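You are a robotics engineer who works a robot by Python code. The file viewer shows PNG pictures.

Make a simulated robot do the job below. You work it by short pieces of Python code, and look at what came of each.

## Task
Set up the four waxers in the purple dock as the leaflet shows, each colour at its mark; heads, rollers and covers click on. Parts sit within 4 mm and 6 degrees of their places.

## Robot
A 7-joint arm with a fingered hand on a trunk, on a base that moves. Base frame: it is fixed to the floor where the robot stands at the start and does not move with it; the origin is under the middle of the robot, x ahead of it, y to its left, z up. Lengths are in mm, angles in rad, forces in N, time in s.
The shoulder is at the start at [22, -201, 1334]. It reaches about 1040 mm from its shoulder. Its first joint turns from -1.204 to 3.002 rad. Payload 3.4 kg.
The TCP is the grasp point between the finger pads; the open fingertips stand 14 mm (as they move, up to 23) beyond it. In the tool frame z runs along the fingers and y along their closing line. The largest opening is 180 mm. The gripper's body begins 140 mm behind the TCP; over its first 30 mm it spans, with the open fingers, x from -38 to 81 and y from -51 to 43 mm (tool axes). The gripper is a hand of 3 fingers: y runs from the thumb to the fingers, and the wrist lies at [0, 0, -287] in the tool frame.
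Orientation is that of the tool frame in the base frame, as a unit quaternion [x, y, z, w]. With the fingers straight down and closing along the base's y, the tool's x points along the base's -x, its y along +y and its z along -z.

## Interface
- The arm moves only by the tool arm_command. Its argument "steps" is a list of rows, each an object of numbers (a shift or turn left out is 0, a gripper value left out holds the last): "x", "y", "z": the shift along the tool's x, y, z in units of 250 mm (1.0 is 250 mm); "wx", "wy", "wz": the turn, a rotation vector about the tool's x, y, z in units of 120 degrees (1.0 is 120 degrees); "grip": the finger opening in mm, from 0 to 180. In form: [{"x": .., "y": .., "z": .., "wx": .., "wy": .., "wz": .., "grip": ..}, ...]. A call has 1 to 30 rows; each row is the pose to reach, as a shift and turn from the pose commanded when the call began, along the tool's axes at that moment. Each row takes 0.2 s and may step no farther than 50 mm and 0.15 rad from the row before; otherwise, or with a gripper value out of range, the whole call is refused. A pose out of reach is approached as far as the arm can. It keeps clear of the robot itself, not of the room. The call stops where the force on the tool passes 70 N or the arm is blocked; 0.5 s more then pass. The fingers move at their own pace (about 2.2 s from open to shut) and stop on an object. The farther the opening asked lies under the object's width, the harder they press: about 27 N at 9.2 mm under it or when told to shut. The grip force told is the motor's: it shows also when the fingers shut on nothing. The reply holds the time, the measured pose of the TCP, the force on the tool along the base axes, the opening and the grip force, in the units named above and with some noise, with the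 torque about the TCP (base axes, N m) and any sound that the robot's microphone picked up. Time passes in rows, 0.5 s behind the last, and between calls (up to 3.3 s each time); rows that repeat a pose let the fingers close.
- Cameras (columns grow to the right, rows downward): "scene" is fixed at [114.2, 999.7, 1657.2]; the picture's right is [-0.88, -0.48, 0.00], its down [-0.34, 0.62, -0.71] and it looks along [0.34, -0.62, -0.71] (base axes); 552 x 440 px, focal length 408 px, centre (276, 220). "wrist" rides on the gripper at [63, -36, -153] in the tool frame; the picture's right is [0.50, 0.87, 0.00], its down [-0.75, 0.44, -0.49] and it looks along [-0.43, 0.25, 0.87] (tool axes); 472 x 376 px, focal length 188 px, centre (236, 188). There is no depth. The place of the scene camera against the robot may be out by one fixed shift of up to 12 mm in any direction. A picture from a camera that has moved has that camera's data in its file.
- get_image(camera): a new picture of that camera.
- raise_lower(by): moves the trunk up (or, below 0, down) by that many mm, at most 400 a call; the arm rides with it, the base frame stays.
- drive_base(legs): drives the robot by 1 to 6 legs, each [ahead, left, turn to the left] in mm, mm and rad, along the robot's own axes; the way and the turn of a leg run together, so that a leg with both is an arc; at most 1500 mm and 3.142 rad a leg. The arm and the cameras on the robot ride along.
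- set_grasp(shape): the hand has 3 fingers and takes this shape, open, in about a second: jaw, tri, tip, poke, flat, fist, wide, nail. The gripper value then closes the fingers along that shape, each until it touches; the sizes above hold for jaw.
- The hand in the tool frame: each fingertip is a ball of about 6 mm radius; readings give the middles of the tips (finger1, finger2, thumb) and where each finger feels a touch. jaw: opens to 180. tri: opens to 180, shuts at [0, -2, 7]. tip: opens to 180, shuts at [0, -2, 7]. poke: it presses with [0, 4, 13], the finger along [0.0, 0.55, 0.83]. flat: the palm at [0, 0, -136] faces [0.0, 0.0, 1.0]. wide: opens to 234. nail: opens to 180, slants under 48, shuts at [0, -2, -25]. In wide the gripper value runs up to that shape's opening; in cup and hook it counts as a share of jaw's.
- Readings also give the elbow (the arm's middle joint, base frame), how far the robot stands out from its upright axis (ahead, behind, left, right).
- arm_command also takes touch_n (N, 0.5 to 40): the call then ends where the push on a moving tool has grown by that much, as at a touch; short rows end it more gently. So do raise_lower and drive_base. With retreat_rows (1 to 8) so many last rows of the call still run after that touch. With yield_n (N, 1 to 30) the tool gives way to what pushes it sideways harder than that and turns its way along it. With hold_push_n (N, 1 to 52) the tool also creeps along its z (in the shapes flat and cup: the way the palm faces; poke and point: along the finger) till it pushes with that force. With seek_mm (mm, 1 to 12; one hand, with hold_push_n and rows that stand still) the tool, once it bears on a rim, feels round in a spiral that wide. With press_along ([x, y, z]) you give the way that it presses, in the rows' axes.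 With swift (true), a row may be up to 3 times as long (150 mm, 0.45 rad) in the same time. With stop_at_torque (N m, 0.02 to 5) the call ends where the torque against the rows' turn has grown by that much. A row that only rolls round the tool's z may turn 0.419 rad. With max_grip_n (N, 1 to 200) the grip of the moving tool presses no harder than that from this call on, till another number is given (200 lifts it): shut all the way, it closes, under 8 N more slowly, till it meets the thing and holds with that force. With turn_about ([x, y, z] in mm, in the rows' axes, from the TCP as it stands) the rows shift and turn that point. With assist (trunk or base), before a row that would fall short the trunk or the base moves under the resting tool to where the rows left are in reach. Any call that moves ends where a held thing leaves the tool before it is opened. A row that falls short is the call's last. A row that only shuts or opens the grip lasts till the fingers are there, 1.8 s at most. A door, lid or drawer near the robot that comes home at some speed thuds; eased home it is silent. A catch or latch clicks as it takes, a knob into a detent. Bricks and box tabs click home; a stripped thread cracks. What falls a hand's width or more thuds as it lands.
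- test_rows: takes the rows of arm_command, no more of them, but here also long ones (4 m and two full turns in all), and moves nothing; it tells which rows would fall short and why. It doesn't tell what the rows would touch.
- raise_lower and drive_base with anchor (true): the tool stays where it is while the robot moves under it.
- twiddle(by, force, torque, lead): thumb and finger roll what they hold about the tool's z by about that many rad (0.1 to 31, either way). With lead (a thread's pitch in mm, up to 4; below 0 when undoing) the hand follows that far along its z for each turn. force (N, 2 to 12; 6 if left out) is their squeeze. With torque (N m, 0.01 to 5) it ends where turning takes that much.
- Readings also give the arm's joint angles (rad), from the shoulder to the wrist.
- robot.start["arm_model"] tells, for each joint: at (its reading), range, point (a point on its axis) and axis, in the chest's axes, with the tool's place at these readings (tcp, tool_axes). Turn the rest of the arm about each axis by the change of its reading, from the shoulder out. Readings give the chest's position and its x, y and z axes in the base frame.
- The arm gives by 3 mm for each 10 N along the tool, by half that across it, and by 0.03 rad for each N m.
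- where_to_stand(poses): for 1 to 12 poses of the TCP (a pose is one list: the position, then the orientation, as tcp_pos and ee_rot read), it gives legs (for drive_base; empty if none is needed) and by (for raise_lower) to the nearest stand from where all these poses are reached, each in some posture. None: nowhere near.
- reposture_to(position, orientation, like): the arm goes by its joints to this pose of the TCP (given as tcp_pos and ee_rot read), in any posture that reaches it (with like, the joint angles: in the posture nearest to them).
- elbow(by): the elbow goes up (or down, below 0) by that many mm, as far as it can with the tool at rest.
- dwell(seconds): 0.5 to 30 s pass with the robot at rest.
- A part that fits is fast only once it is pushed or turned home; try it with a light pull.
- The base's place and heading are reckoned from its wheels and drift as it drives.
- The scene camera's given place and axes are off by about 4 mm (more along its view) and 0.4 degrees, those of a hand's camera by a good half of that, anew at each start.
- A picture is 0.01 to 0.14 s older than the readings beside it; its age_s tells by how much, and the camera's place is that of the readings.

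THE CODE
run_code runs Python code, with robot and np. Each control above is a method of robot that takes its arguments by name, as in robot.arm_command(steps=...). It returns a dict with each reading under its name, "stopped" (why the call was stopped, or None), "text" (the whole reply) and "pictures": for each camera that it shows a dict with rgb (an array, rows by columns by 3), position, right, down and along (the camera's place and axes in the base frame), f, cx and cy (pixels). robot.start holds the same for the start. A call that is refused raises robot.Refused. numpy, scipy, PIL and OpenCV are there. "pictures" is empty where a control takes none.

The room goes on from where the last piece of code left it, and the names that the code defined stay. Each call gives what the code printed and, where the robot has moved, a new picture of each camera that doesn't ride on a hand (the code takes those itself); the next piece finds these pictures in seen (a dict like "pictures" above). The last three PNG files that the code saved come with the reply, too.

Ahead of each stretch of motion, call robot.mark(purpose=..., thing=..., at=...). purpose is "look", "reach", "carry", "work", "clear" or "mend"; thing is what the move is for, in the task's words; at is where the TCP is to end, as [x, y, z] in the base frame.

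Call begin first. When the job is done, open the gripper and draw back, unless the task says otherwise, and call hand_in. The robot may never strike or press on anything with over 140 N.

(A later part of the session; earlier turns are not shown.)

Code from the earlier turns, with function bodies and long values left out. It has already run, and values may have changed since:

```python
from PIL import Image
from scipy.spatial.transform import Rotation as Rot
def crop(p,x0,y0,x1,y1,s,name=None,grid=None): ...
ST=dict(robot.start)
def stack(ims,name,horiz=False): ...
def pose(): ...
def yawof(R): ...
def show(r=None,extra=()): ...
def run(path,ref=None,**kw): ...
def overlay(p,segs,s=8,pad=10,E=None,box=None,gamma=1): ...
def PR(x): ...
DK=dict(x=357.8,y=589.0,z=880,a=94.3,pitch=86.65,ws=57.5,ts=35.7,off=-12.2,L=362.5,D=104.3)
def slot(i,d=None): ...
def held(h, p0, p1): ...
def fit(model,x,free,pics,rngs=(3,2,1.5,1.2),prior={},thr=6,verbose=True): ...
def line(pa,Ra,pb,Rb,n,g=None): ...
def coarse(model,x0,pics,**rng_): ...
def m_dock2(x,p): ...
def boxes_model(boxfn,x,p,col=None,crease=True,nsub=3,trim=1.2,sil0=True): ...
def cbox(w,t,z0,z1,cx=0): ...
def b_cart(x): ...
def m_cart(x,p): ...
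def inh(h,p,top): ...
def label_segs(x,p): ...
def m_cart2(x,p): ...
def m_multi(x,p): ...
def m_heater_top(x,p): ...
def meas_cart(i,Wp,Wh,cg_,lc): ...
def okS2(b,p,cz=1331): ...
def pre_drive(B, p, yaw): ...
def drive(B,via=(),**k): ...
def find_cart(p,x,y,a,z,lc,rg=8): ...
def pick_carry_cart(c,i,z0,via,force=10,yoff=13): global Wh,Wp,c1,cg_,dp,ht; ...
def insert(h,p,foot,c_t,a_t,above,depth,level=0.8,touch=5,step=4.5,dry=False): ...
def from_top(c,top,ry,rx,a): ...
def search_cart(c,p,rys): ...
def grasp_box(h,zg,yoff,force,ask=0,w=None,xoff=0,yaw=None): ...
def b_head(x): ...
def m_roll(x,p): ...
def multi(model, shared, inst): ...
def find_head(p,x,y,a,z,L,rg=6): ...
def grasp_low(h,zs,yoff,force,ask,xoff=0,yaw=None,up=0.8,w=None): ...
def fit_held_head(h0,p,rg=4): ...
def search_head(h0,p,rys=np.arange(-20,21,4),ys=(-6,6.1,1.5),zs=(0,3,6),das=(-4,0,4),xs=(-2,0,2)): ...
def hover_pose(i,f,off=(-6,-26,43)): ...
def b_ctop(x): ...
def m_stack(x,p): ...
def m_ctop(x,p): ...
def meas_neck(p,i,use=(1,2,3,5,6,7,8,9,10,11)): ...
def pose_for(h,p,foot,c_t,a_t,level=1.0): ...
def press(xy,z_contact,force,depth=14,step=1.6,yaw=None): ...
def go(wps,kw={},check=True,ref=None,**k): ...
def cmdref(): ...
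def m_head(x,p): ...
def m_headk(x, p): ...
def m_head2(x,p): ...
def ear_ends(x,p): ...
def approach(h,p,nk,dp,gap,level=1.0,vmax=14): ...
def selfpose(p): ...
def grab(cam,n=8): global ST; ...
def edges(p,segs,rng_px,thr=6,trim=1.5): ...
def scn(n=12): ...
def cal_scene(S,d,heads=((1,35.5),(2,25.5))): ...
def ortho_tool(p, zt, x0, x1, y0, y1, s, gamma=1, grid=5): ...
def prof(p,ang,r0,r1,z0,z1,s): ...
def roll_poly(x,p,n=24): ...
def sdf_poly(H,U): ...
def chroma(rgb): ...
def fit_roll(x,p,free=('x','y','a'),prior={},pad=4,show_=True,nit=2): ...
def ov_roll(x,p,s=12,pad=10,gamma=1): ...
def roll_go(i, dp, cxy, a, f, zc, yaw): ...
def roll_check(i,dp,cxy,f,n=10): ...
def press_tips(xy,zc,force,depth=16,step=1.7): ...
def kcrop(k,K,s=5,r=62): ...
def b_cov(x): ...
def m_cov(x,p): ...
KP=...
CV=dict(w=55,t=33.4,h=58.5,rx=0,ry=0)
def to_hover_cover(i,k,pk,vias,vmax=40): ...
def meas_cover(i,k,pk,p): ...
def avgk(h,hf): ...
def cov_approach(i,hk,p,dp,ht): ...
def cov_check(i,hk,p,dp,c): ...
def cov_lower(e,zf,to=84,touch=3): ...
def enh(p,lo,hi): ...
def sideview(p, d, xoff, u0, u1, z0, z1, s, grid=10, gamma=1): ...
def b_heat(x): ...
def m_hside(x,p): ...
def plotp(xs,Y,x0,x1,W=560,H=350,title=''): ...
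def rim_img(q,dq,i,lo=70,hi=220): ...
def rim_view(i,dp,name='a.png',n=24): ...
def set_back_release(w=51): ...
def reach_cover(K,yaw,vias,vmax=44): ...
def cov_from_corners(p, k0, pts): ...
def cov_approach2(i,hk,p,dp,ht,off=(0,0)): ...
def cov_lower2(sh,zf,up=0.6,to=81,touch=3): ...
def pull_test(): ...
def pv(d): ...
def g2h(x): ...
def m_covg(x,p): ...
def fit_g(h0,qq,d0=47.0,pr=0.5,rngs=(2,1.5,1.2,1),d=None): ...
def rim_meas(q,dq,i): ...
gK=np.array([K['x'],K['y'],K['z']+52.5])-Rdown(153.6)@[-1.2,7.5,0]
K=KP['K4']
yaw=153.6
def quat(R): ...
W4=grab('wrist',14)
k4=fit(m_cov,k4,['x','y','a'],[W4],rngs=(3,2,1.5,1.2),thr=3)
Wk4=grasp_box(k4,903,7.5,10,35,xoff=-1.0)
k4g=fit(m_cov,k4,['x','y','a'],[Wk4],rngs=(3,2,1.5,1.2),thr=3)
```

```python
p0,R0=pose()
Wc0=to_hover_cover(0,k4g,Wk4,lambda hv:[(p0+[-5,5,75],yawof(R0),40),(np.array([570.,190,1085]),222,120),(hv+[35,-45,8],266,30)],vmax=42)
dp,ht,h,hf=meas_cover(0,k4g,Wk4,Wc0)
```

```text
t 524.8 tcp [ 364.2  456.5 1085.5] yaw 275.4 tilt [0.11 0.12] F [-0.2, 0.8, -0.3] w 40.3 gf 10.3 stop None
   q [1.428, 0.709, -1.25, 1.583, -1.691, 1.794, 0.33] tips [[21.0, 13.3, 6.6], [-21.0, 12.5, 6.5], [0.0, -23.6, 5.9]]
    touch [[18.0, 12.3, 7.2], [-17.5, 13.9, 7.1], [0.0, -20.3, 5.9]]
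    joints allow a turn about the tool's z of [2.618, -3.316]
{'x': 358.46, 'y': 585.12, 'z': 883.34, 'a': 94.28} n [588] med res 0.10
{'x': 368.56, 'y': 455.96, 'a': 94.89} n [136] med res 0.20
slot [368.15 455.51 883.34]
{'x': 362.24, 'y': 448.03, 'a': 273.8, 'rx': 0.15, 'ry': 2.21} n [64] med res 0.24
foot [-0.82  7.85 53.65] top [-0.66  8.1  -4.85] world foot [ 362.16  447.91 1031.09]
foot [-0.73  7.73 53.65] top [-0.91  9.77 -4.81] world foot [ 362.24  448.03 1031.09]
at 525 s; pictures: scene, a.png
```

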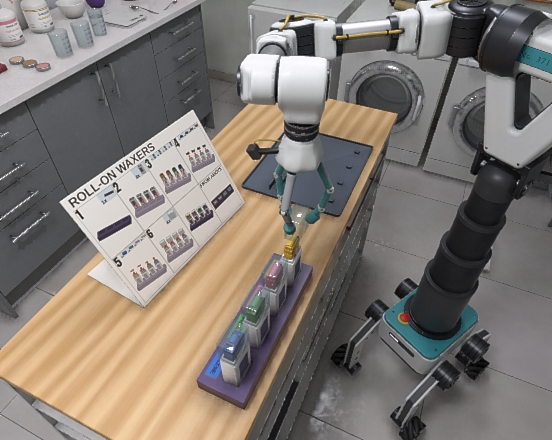

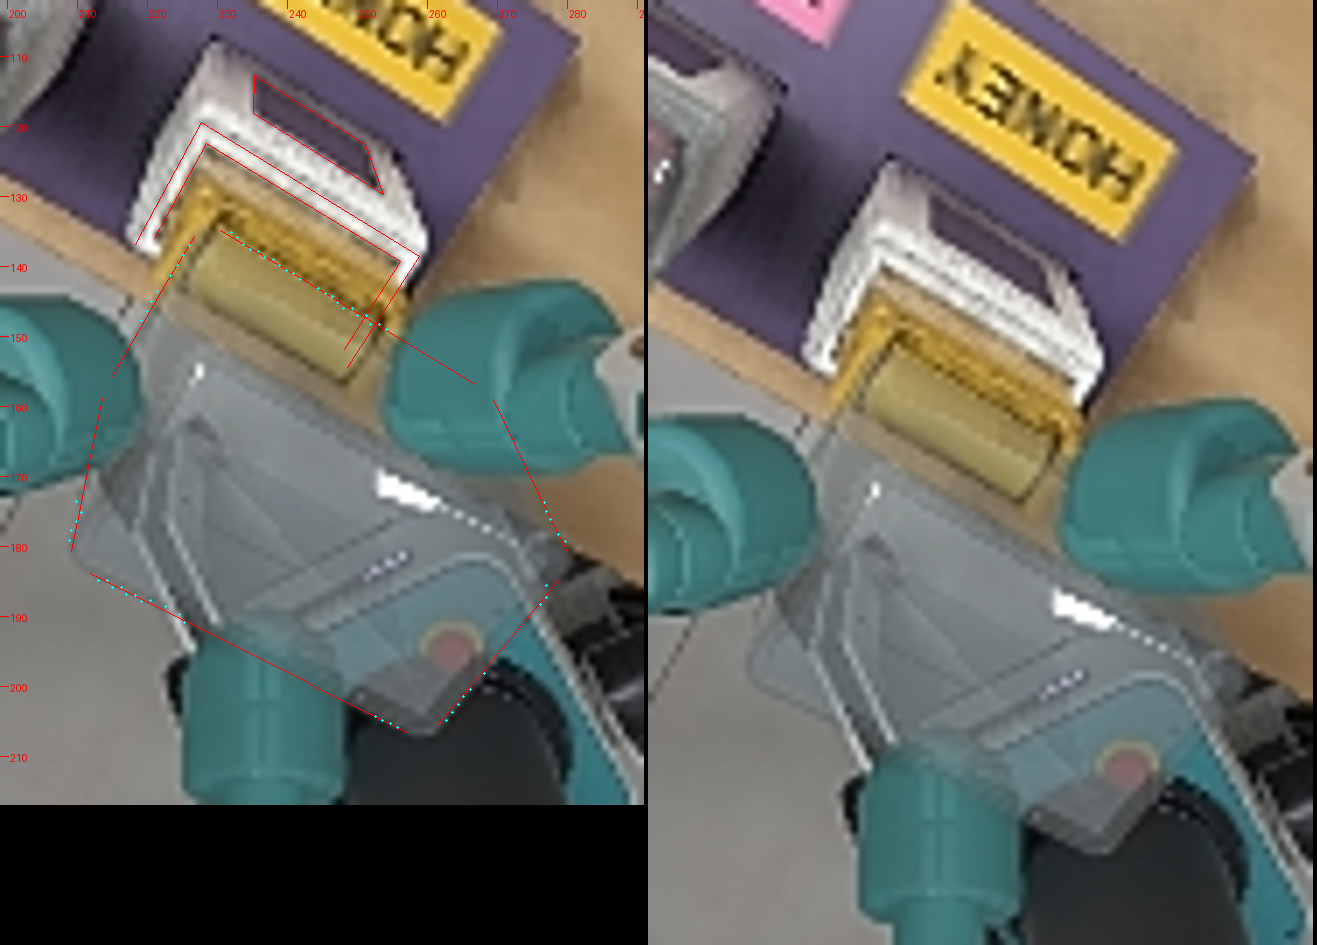

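```python
Wc0b=grab('wrist',30)
for sh in (0,1.0,2.0):
    h1=dict(h);c_=PR(h)[0]+Wc0['R']@[0,sh,0];h1.update(x=c_[0],y=c_[1])
    hh=fit(m_cov,h1,['x','y','a','rx','ry'],[Wc0b],rngs=(1.2,1,1),prior={'rx':2,'ry':2,'x':2,'y':2,'a':1},thr=2.5);inh(hh,Wc0b,58.5)
im=Wc0b['rgb'].astype(float)
c=Image.fromarray(np.clip((im-60)/(200-60)*255,0,255).astype(np.uint8)).crop((200,120,250,190)).resize((700,980),Image.BICUBIC)
c2=Image.fromarray(np.clip((Wk4['rgb'].astype(float)-60)/(200-60)*255,0,255).astype(np.uint8)).crop((200,120,250,190)).resize((700,980),Image.BICUBIC)
stack([c,c2],'a.png',True)
overlay(Wc0b,m_cov(hh,Wc0b),11,E=hh['_E'][0]).save('b.png')
```

```text
{'x': 362.3, 'y': 448.15, 'a': 273.74, 'rx': 0.26, 'ry': 2.32} n [65] med res 0.21
foot [-0.66  7.62 53.65] top [-0.96  9.77 -4.81] world foot [ 362.3   448.15 1031.09]
{'x': 362.25, 'y': 447.76, 'a': 273.85, 'rx': 0.17, 'ry': 1.95} n [56] med res 0.22
foot [-0.74  8.   53.65] top [-0.94  9.77 -4.82] world foot [ 362.25  447.76 1031.09]
{'x': 362.29, 'y': 446.81, 'a': 274.07, 'rx': 0.19, 'ry': 0.87} n [59] med res 0.20
foot [-0.79  8.95 53.65] top [-0.97  9.62 -4.85] world foot [ 362.29  446.81 1031.09]
at 525 s; pictures: a.png, b.png
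```

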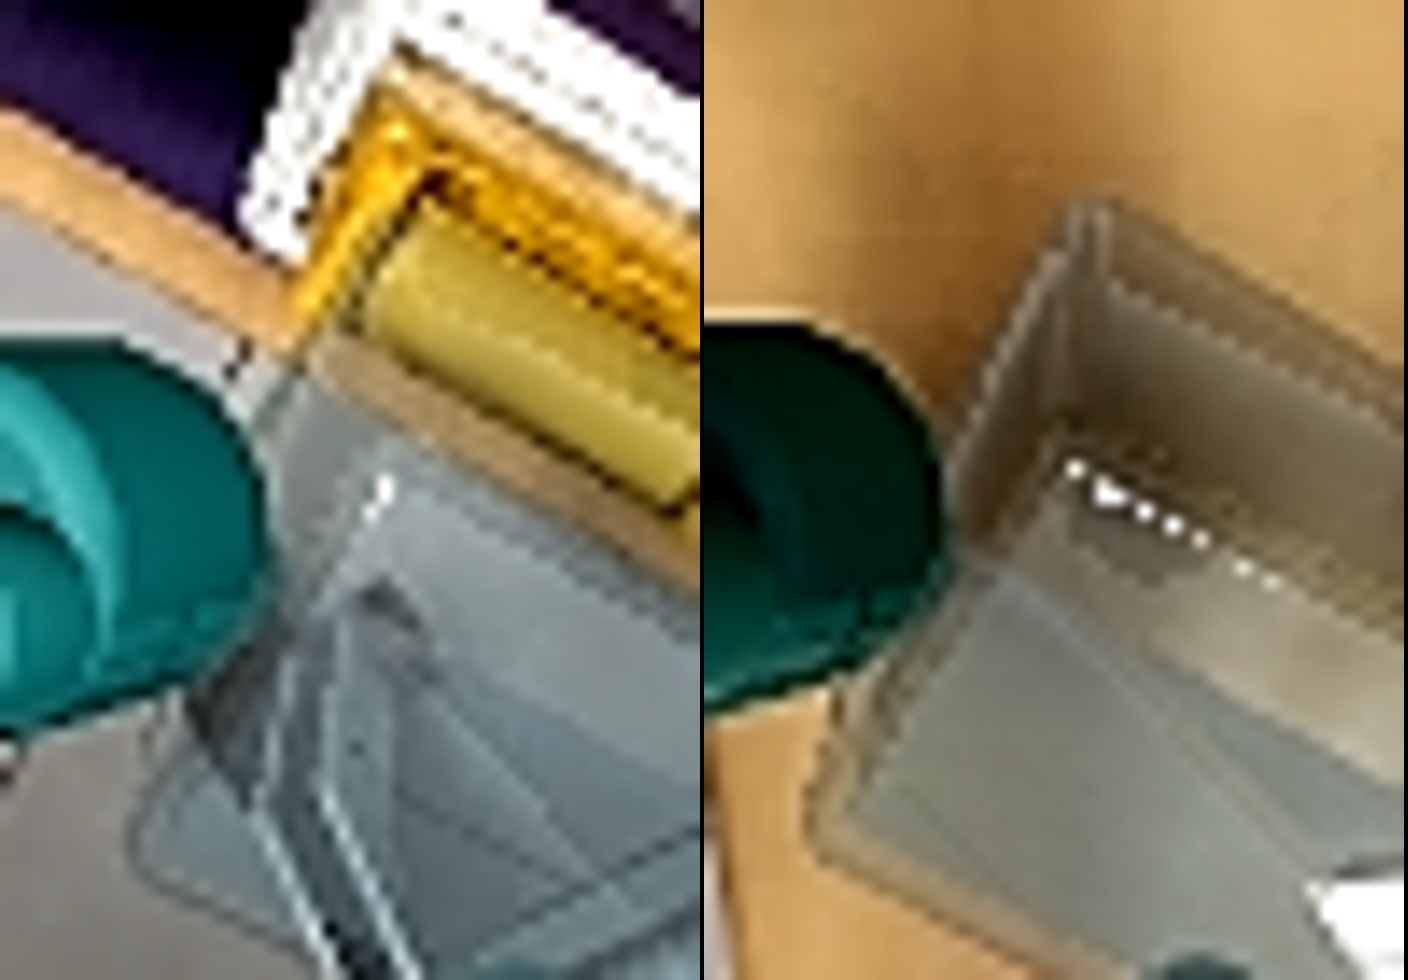

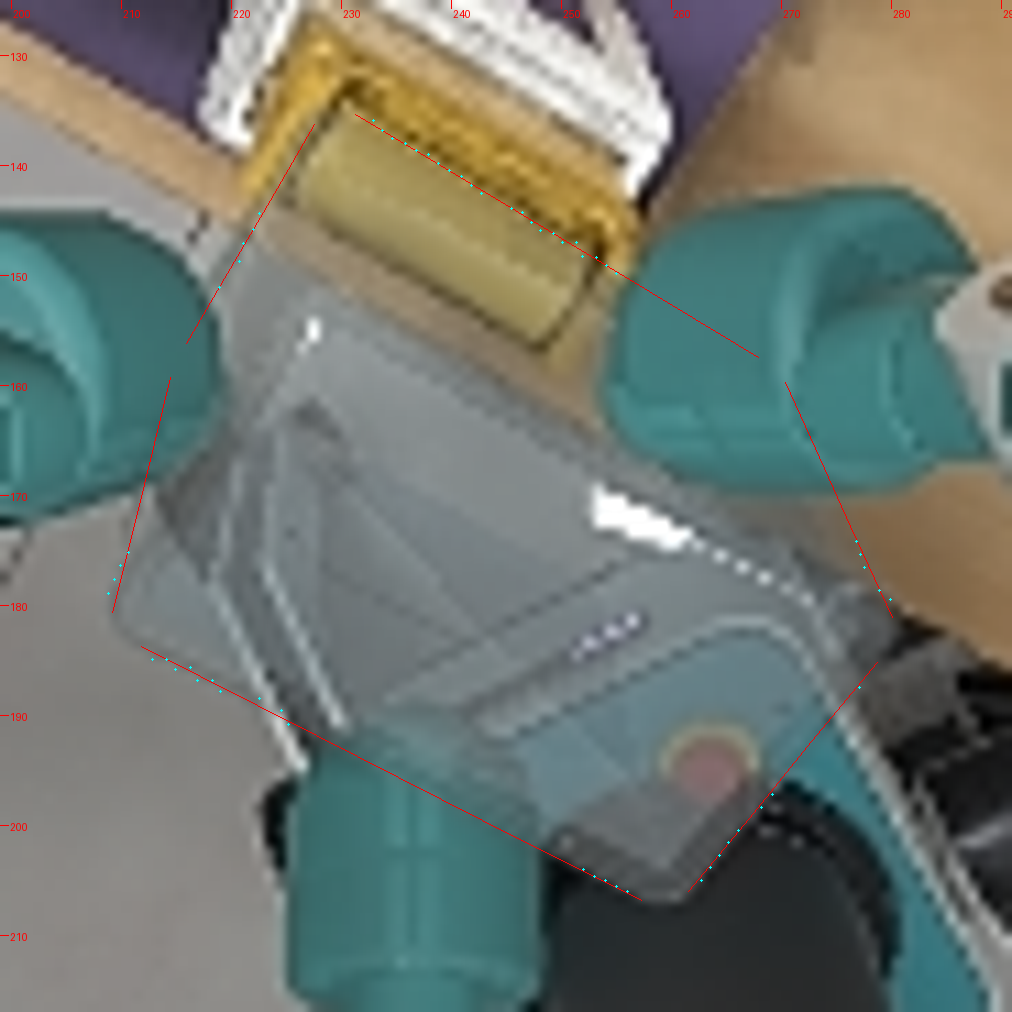

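```python
h1=dict(h);c_=PR(h)[0]+Wc0['R']@[0,1.0,0];h1.update(x=c_[0],y=c_[1])
hk=fit(m_cov,h1,['x','y','a','rx','ry'],[Wc0b],rngs=(1.2,1,1),prior={'rx':2,'ry':2,'x':2,'y':2,'a':1},thr=2.5)
hk['ry']=1.7
robot.mark(purpose='carry',thing='cover',at=[369.,465.,1022.])
q,dq,hq,e,zf,c1=cov_approach2(0,hk,Wc0b,dp,ht,off=(1.15,-0.1))
print('tcp-slot',q['tcp']-slot(0,dq),rim_meas(q,dq,0))
hh=fit_g(hq,q);print(pv(hh),'d %.1f'%hh['d'],'g in tool',hh['gt'],'foot-slot',PR(hh)[0]-slot(0,dq),len(hh['_E'][0]))
overlay(q,m_cov(hh,q),9,E=hh['_E'][0]).save('b.png')
```

```text
{'x': 362.25, 'y': 447.76, 'a': 273.85, 'rx': 0.17, 'ry': 1.95} n [56] med res 0.22
t 526.5 tcp [ 369.4  462.5 1029.2] yaw 276.4 tilt [-0.13 -1.73] F [0.8, -0.1, 0.6] w 39.6 gf 10.0 stop None
   q [1.36, 0.689, -1.288, 1.52, -1.738, 1.731, 0.265] tips [[21.0, 13.3, 6.6], [-21.0, 12.5, 6.5], [0.0, -23.6, 5.9]]
    touch [[17.8, 12.9, 7.7], [-17.0, 13.2, 6.4], [0.4, -20.7, 5.8]]
    joints allow a turn about the tool's z of [2.793, -3.142]
needed shift [0.1 3. ] foot over dock 92.4 a 274.9 rx -0.2 ry -0.1
tcp-slot [  0.78   7.08 145.77] {'u18': array([17.06, 10.5 , 21.72]), 'u10': array([17.12, 10.21, 21.82]), 'u0': array([17.28, 10.68, 21.82]), 'y': array([27.68, 26.15, 21.88])}
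{'rx': -0.62, 'ry': 0.54, 'x': 369.26, 'y': 453.86, 'z': 977.28, 'a': 275.46} d 46.3 g in tool [-0.74  9.    6.66] foot-slot [ 0.49 -1.75 93.08] 62
at 527 s; pictures: scene, a.png, b.png
```

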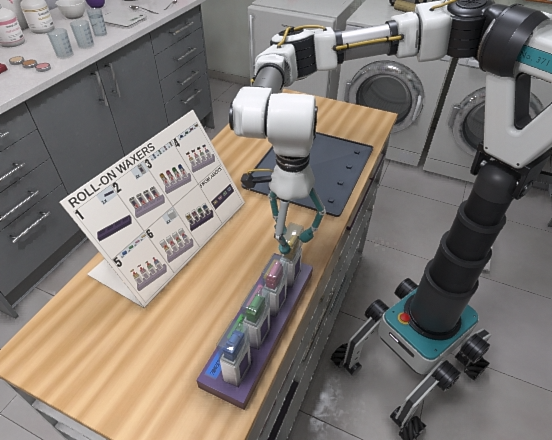

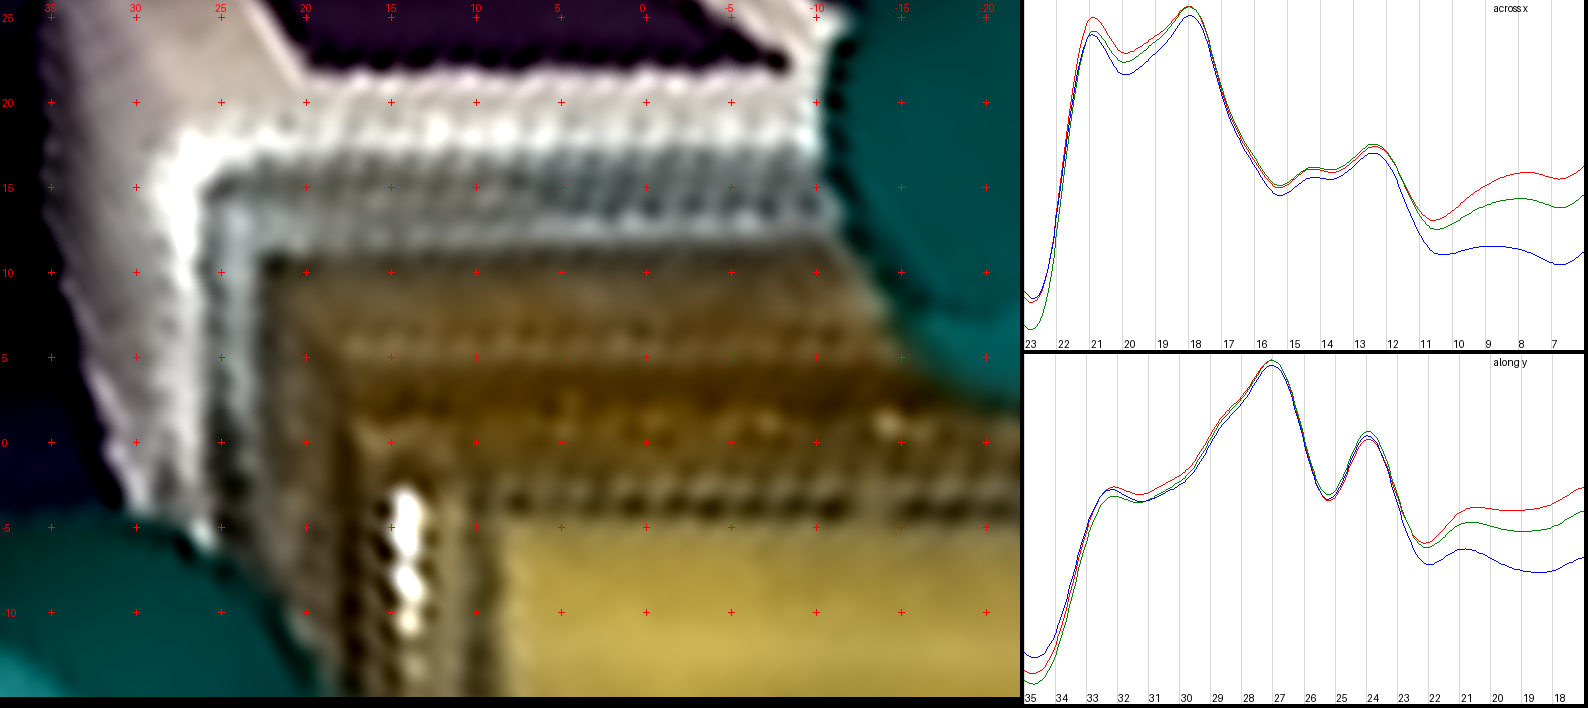

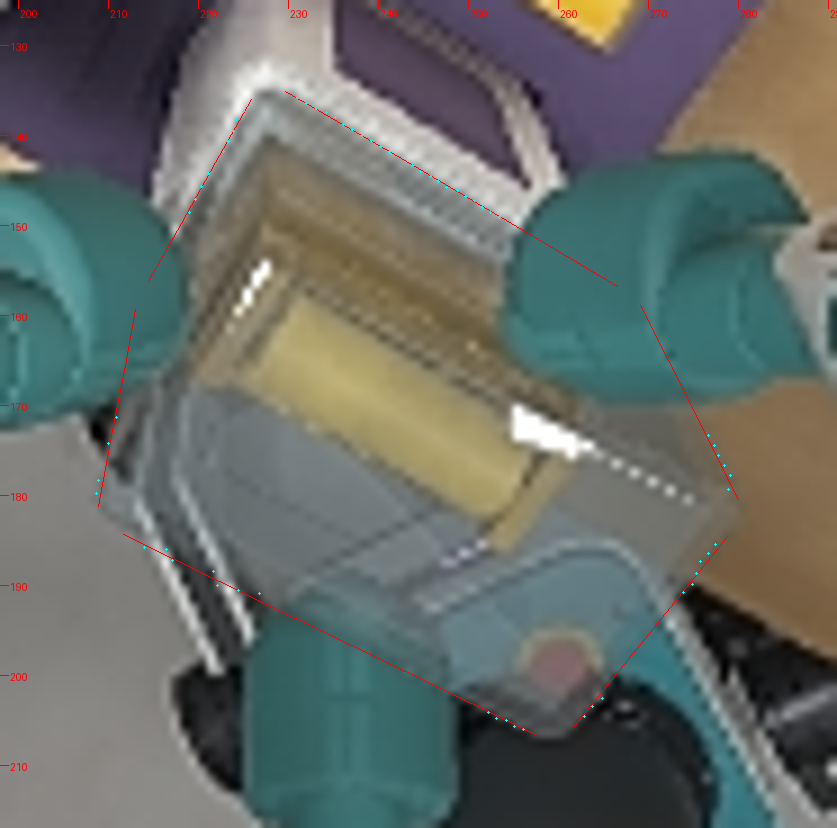

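```python
p0,R0=pose();pb=p0+[-0.3,2.1,-0.4]
r=run([(pb,R0,None)]);show(r)
qa=grab('wrist',20);dqa=fit(m_dock2,{**dp,'use':()},['x','y','z','a'],[qa],rngs=(3,2,1.2),verbose=False)
print('tcp-slot',qa['tcp']-slot(0,dqa),rim_meas(qa,dqa,0))
hh2=fit_g(held(hh,q,qa),qa);print(pv(hh2),'d %.1f'%hh2['d'],'foot-slot',PR(hh2)[0]-slot(0,dqa))
rim_img(qa,dqa,0).save('a.png')
```

```text
t 527.3 tcp [ 368.3  465.8 1028. ] yaw 276.4 tilt [-0.13 -1.73] F [0.0, 0.8, -0.3] w 39.4 gf 9.5 stop None
   q [1.361, 0.682, -1.29, 1.508, -1.74, 1.73, 0.262] tips [[21.0, 13.3, 6.6], [-21.0, 12.5, 6.5], [0.0, -23.6, 5.9]]
    touch [[17.9, 12.7, 7.4], [-17.2, 12.6, 7.7], [-0.2, -19.9, 7.0]]
    joints allow a turn about the tool's z of [2.793, -3.142]
tcp-slot [ -0.04  10.75 145.  ] {'u18': array([16.63, 10.23, 21.81]), 'u10': array([16.61, 10.54, 21.8 ]), 'u0': array([16.96, 10.87, 21.85]), 'y': array([28.31, 26.88, 22.27])}
{'rx': -0.88, 'ry': -1.83, 'x': 368.99, 'y': 454.49, 'z': 976.27, 'a': 275.58} d 47.3 foot-slot [-0.24  0.05 92.09]
at 527 s; pictures: scene, a.png
```

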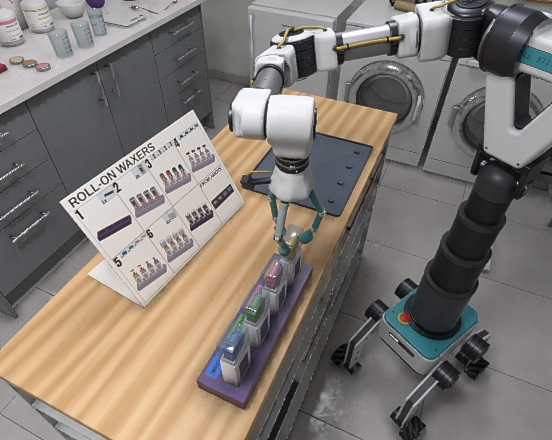

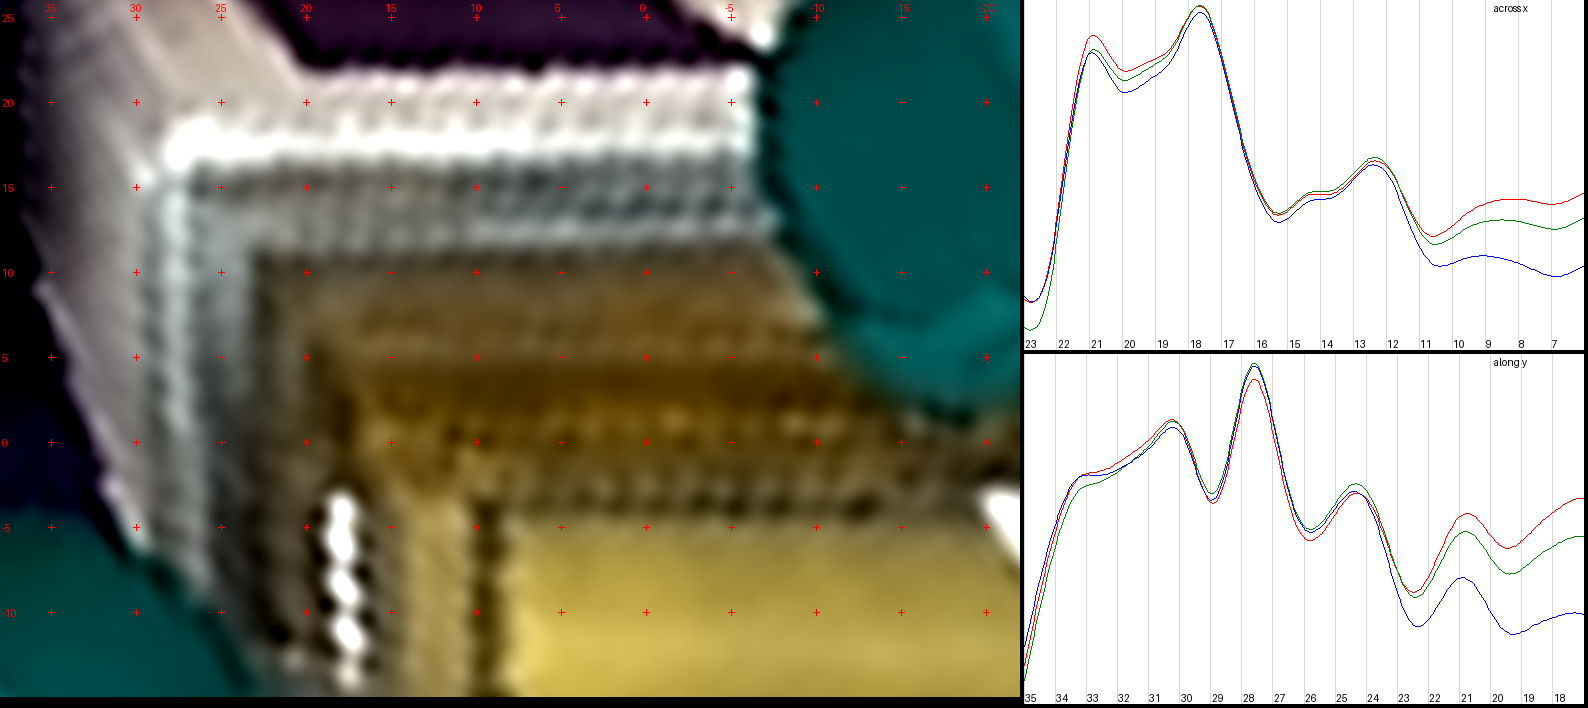

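```python
robot.mark(purpose='work',thing='cover',at=[369.,465.8,1019.])
p0,R0=pose();pa=p0+[0.7,-0.1,-0.3]
r=run([(pa,R0,None)]+line(pa,R0,pa+[0.2,0,-11],R0,7),touch_n=6);show(r)
qa=grab('wrist',14);dqa=fit(m_dock2,{**dp,'use':()},['x','y','z','a'],[qa],rngs=(3,2,1.2),verbose=False)
print('tcp-slot',qa['tcp']-slot(0,dqa),rim_meas(qa,dqa,0))
rim_img(qa,dqa,0).save('a.png')
```

```text
t 529.3 tcp [ 370.2  464.7 1020.4] yaw 276.4 tilt [-0.13 -1.73] F [-0.8, -1.1, 3.9] w 40.8 gf 9.6 stop None
   q [1.347, 0.682, -1.295, 1.503, -1.751, 1.716, 0.255] tips [[21.3, 13.5, 5.6], [-20.7, 14.0, 6.3], [0.0, -23.6, 5.9]]
    touch [[18.0, 13.4, 4.9], [-16.4, 13.2, 5.1], [-0.5, -19.2, 6.1]]
    joints allow a turn about the tool's z of [2.793, -3.142]
    heard snap
tcp-slot [  0.72  10.6  135.66] {'u18': array([19.65, 11.48, 22.9 ]), 'u10': array([19.74, 11.73, 22.86]), 'u0': array([19.8 , 11.8 , 22.96]), 'y': array([28.87, 27.55, 23.04])}
at 529 s; pictures: scene, a.png
```

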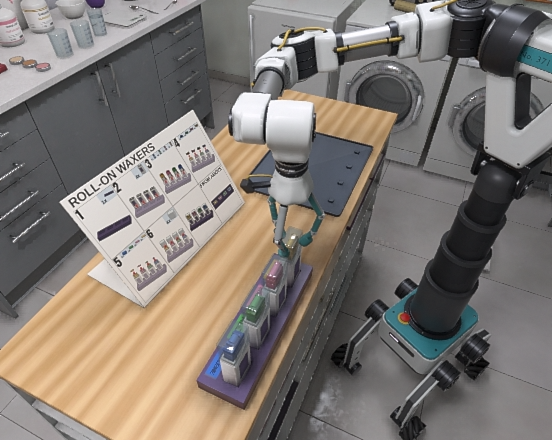

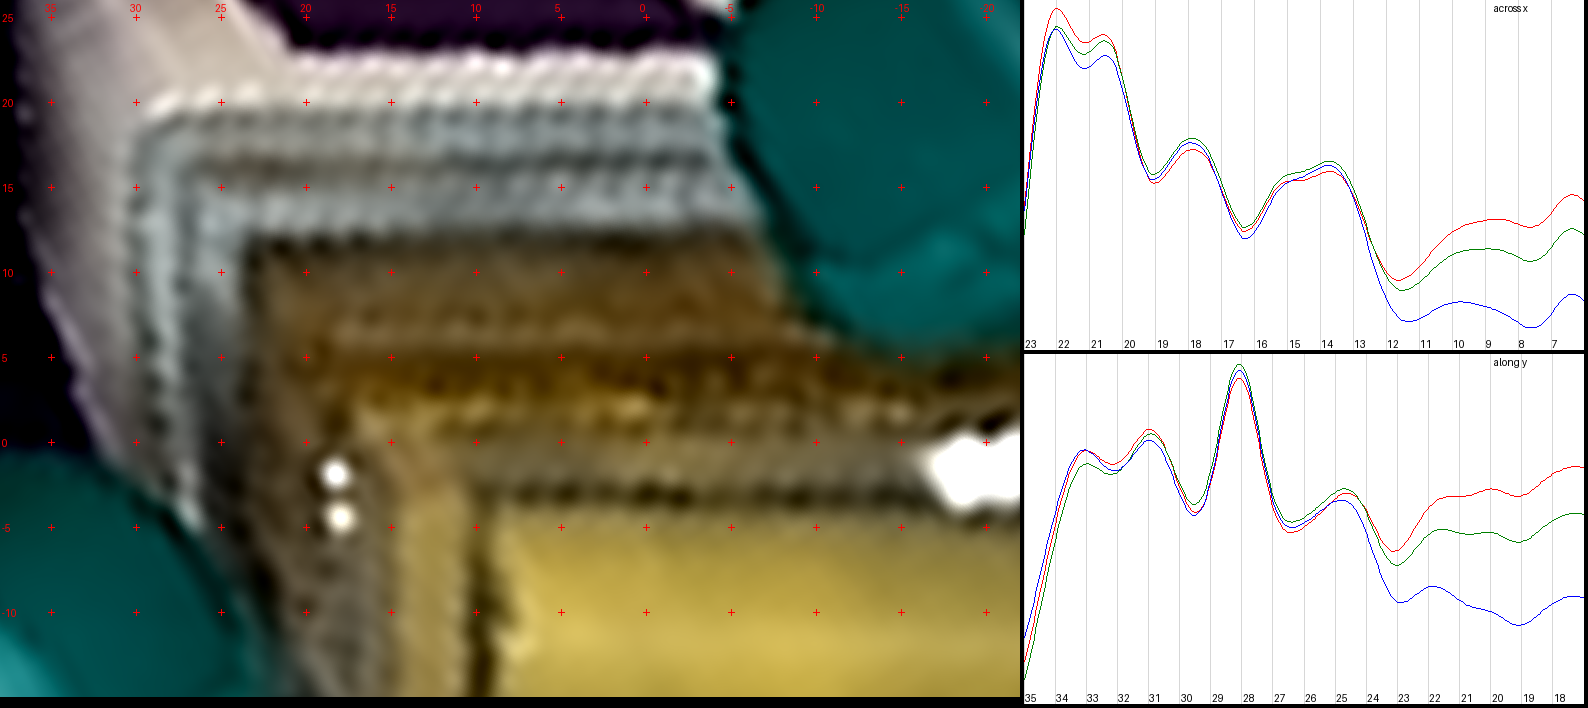

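```python
p0,R0=pose()
r=run(line(p0,R0,p0+[-0.5,-0.4,-3],R0,3),touch_n=6);show(r)
p1,R1=pose()
pa=p1+[0,0,9]
r=run([(p1+[0,0,3],R1,None),(p1+[0,0,6],R1,None),(pa,R1,None),(pa,R1,None),(pa,R1,None)]);show(r)
```

```text
t 530.1 tcp [ 368.9  466.7 1019.4] yaw 276.4 tilt [-0.02 -1.72] F [0.5, 0.0, 7.0] w 41.5 gf 10.1 stop None
   q [1.347, 0.681, -1.295, 1.503, -1.751, 1.716, 0.257] tips [[21.3, 13.5, 5.6], [-20.7, 14.0, 6.3], [0.2, -23.1, 6.1]]
    touch [[18.6, 13.4, 6.2], [-17.0, 14.3, 5.5], [0.2, -18.5, 6.0]]
    joints allow a turn about the tool's z of [2.793, -3.142]
t 531.2 tcp [ 369.2  464.9 1023.7] yaw 276.4 tilt [-0.14 -1.61] F [1.1, 0.7, -2.6] w 39.8 gf 10.6 stop None
   q [1.353, 0.684, -1.292, 1.51, -1.747, 1.721, 0.262] tips [[21.3, 13.5, 5.6], [-21.5, 13.3, 5.9], [-0.1, -23.7, 7.4]]
    mean force [0.18, 0.09, -2.81]
    touch [[18.2, 14.2, 5.5], [-16.4, 13.7, 5.2], [-0.1, -20.0, 7.6]]
    joints allow a turn about the tool's z of [2.793, -3.142]
at 531 s; pictures: scene
```

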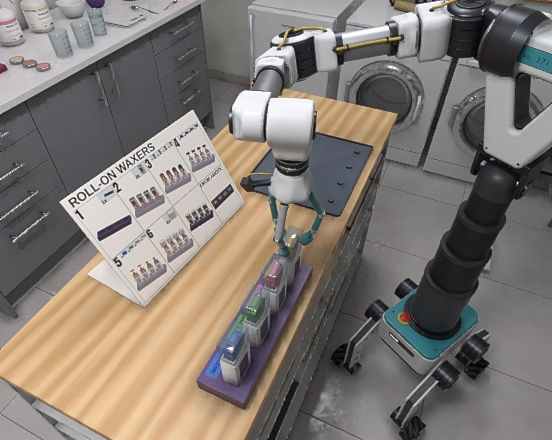

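```python
set_back_release(46)
p0,R0=pose()
tgt=np.array([385.,395,1170])
robot.mark(purpose='clear',thing='cover',at=[float(v) for v in tgt])
go([(np.r_[p0[:2],1080],R0,25),(tgt,R0)],grip=80,gspan=(0.5,1),vmax=30)
Wf=grab('wrist',20);Sf=scn(20)
crop(Wf,0,0,472,376,3.4,'a.png')
stack([crop(Sf,180,215,330,420,5),crop(Sf,50,100,255,315,4.8)],'b.png',True)
```

```text
t 532.7 tcp [ 368.7  466.  1020.4] yaw 276.4 tilt [-0.14 -1.61] F [0.3, 0.2, 1.5] w 40.2 gf 10.6 stop stopped in row 4: the force on the tool changed by as much as was asked; the commanded pose now lies on the row's line, as far along as the tool got
   q [1.347, 0.684, -1.293, 1.51, -1.749, 1.716, 0.26] tips [[21.3, 13.5, 5.6], [-21.2, 14.2, 5.7], [0.2, -24.4, 6.0]]
    touch [[16.7, 14.4, 5.8], [-18.0, 14.2, 6.1], [-0.3, -19.2, 6.0]]
    joints allow a turn about the tool's z of [2.793, -3.142]
    stopped in row 4 the force on the tool changed by as much as was asked; the commanded pose now lies on the row's line, as far along as the tool got
t 536.3 tcp [ 385.1  394.7 1169.8] yaw 276.4 tilt [-0.13 -1.73] F [-0.2, 0.4, -0.6] w 79.2 gf 0.0 stop None
   q [1.674, 0.846, -1.393, 1.681, -1.468, 1.84, 0.325] tips [[40.0, 23.7, 7.7], [-39.4, 23.4, 7.4], [-0.4, -46.9, 6.3]]
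    joints allow a turn about the tool's z of [2.618, -3.316]
at 536 s; pictures: scene, a.png, b.png
```

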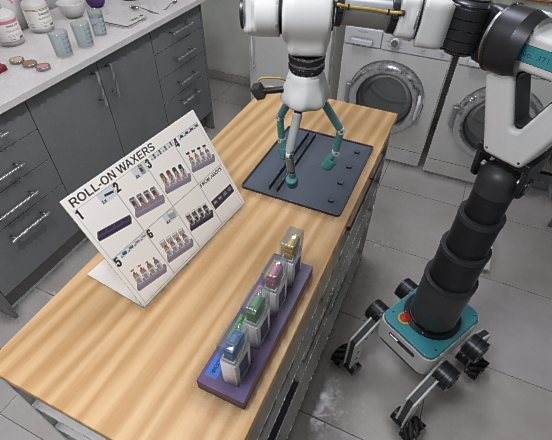

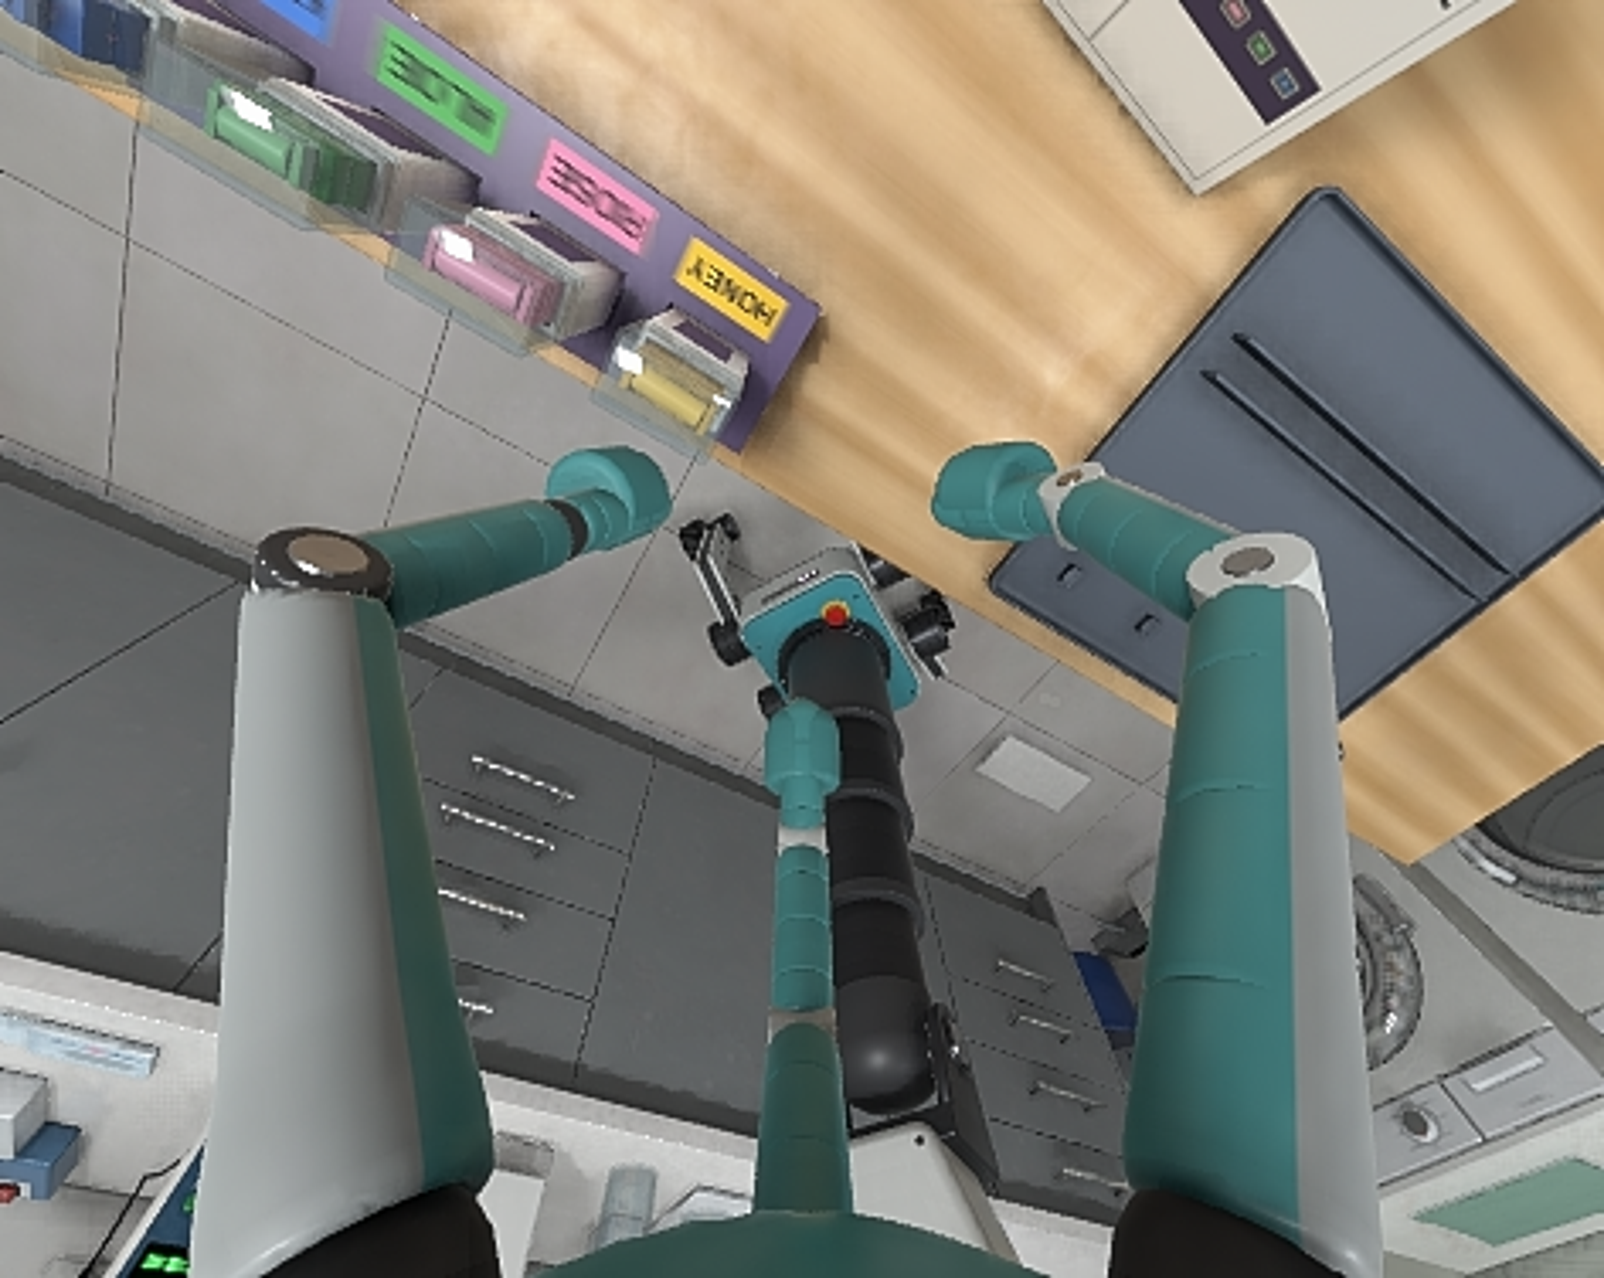

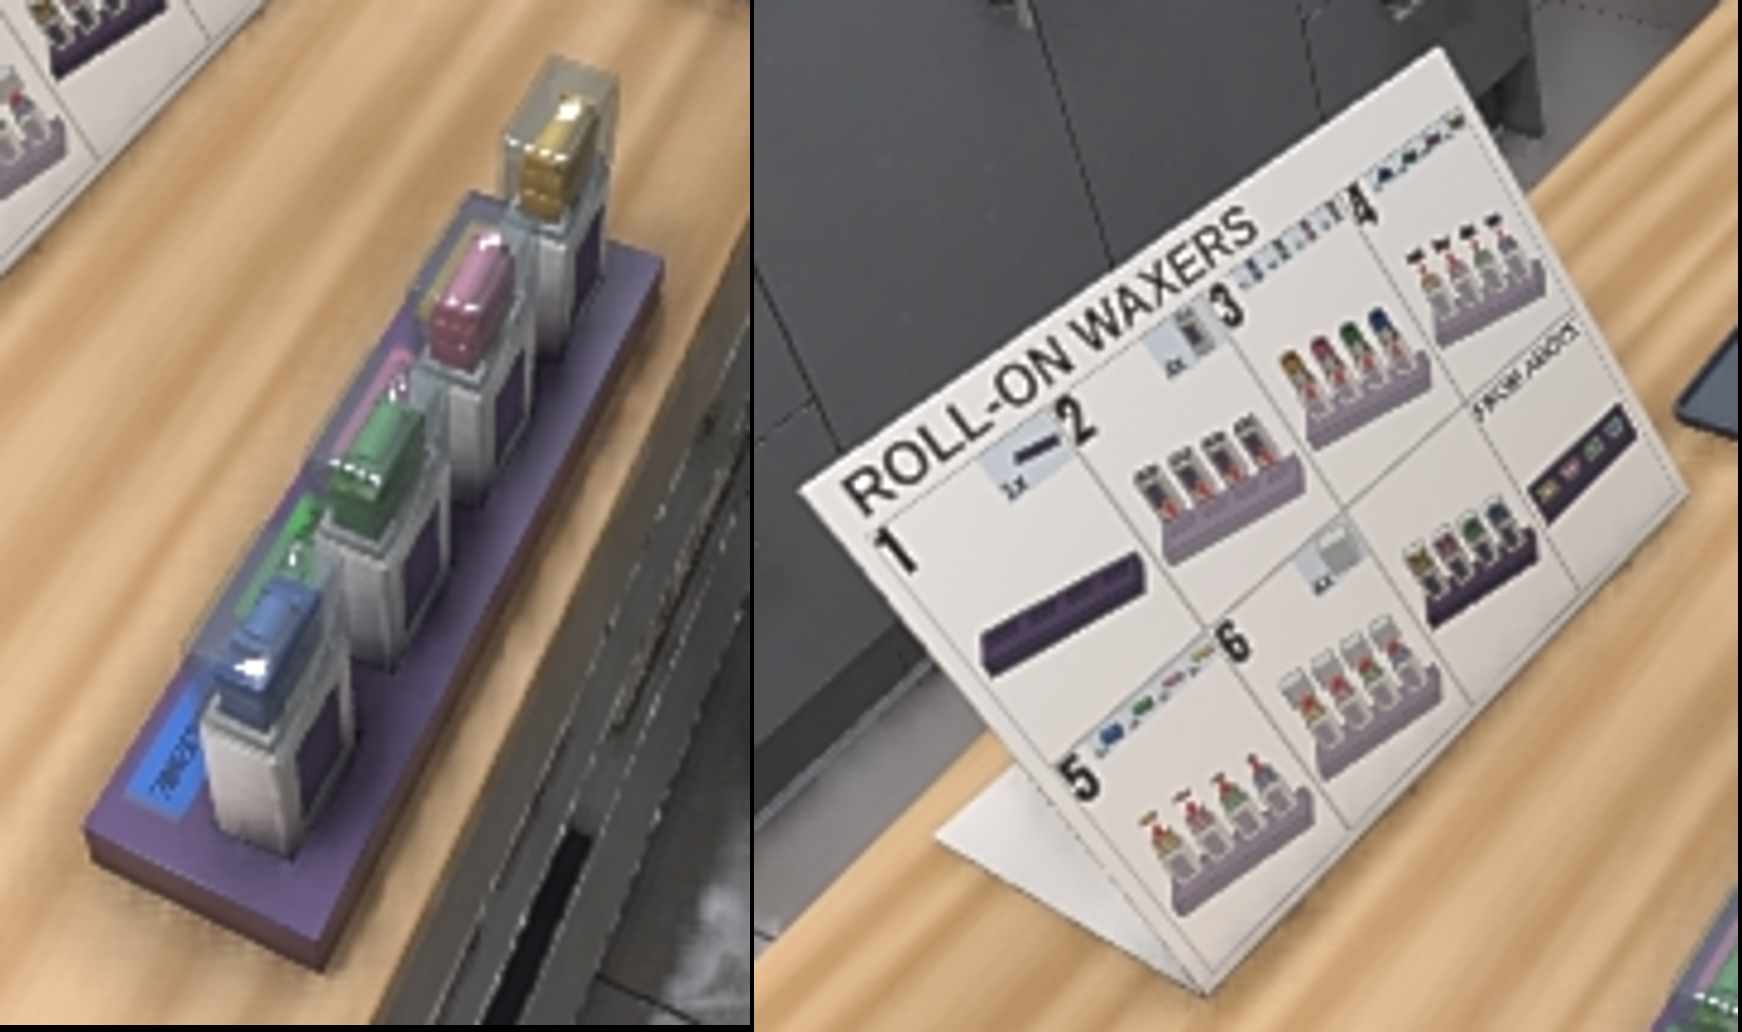

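```python
df=fit(m_dock2,{**DK,'use':()},['x','y','z','a'],[Wf],rngs=(4,3,2,1.2))
def covs(d):
    return [{**CV,'x':slot(i,d)[0]+0.5,'y':slot(i,d)[1],'z':slot(i,d)[2]+85,'a':d['a']} for i in range(4)]
segW=sum([m_cov(c,Wf) for c in covs(df)[:3]],[]);segS=sum([m_cov(c,Sf) for c in covs(DK)],[])
stack([overlay(Wf,segW,4.5),overlay(Sf,segS,5)],'a.png',True)
S0=robot.start['pictures']['scene']
stack([crop(S0,0,0,552,440,1.6),crop(Sf,0,0,552,440,1.6)],'b.png',True)
```

```text
{'x': 359.38, 'y': 585.55, 'z': 883.98, 'a': 94.22} n [461] med res 0.11
at 536 s; pictures: a.png, b.png
```

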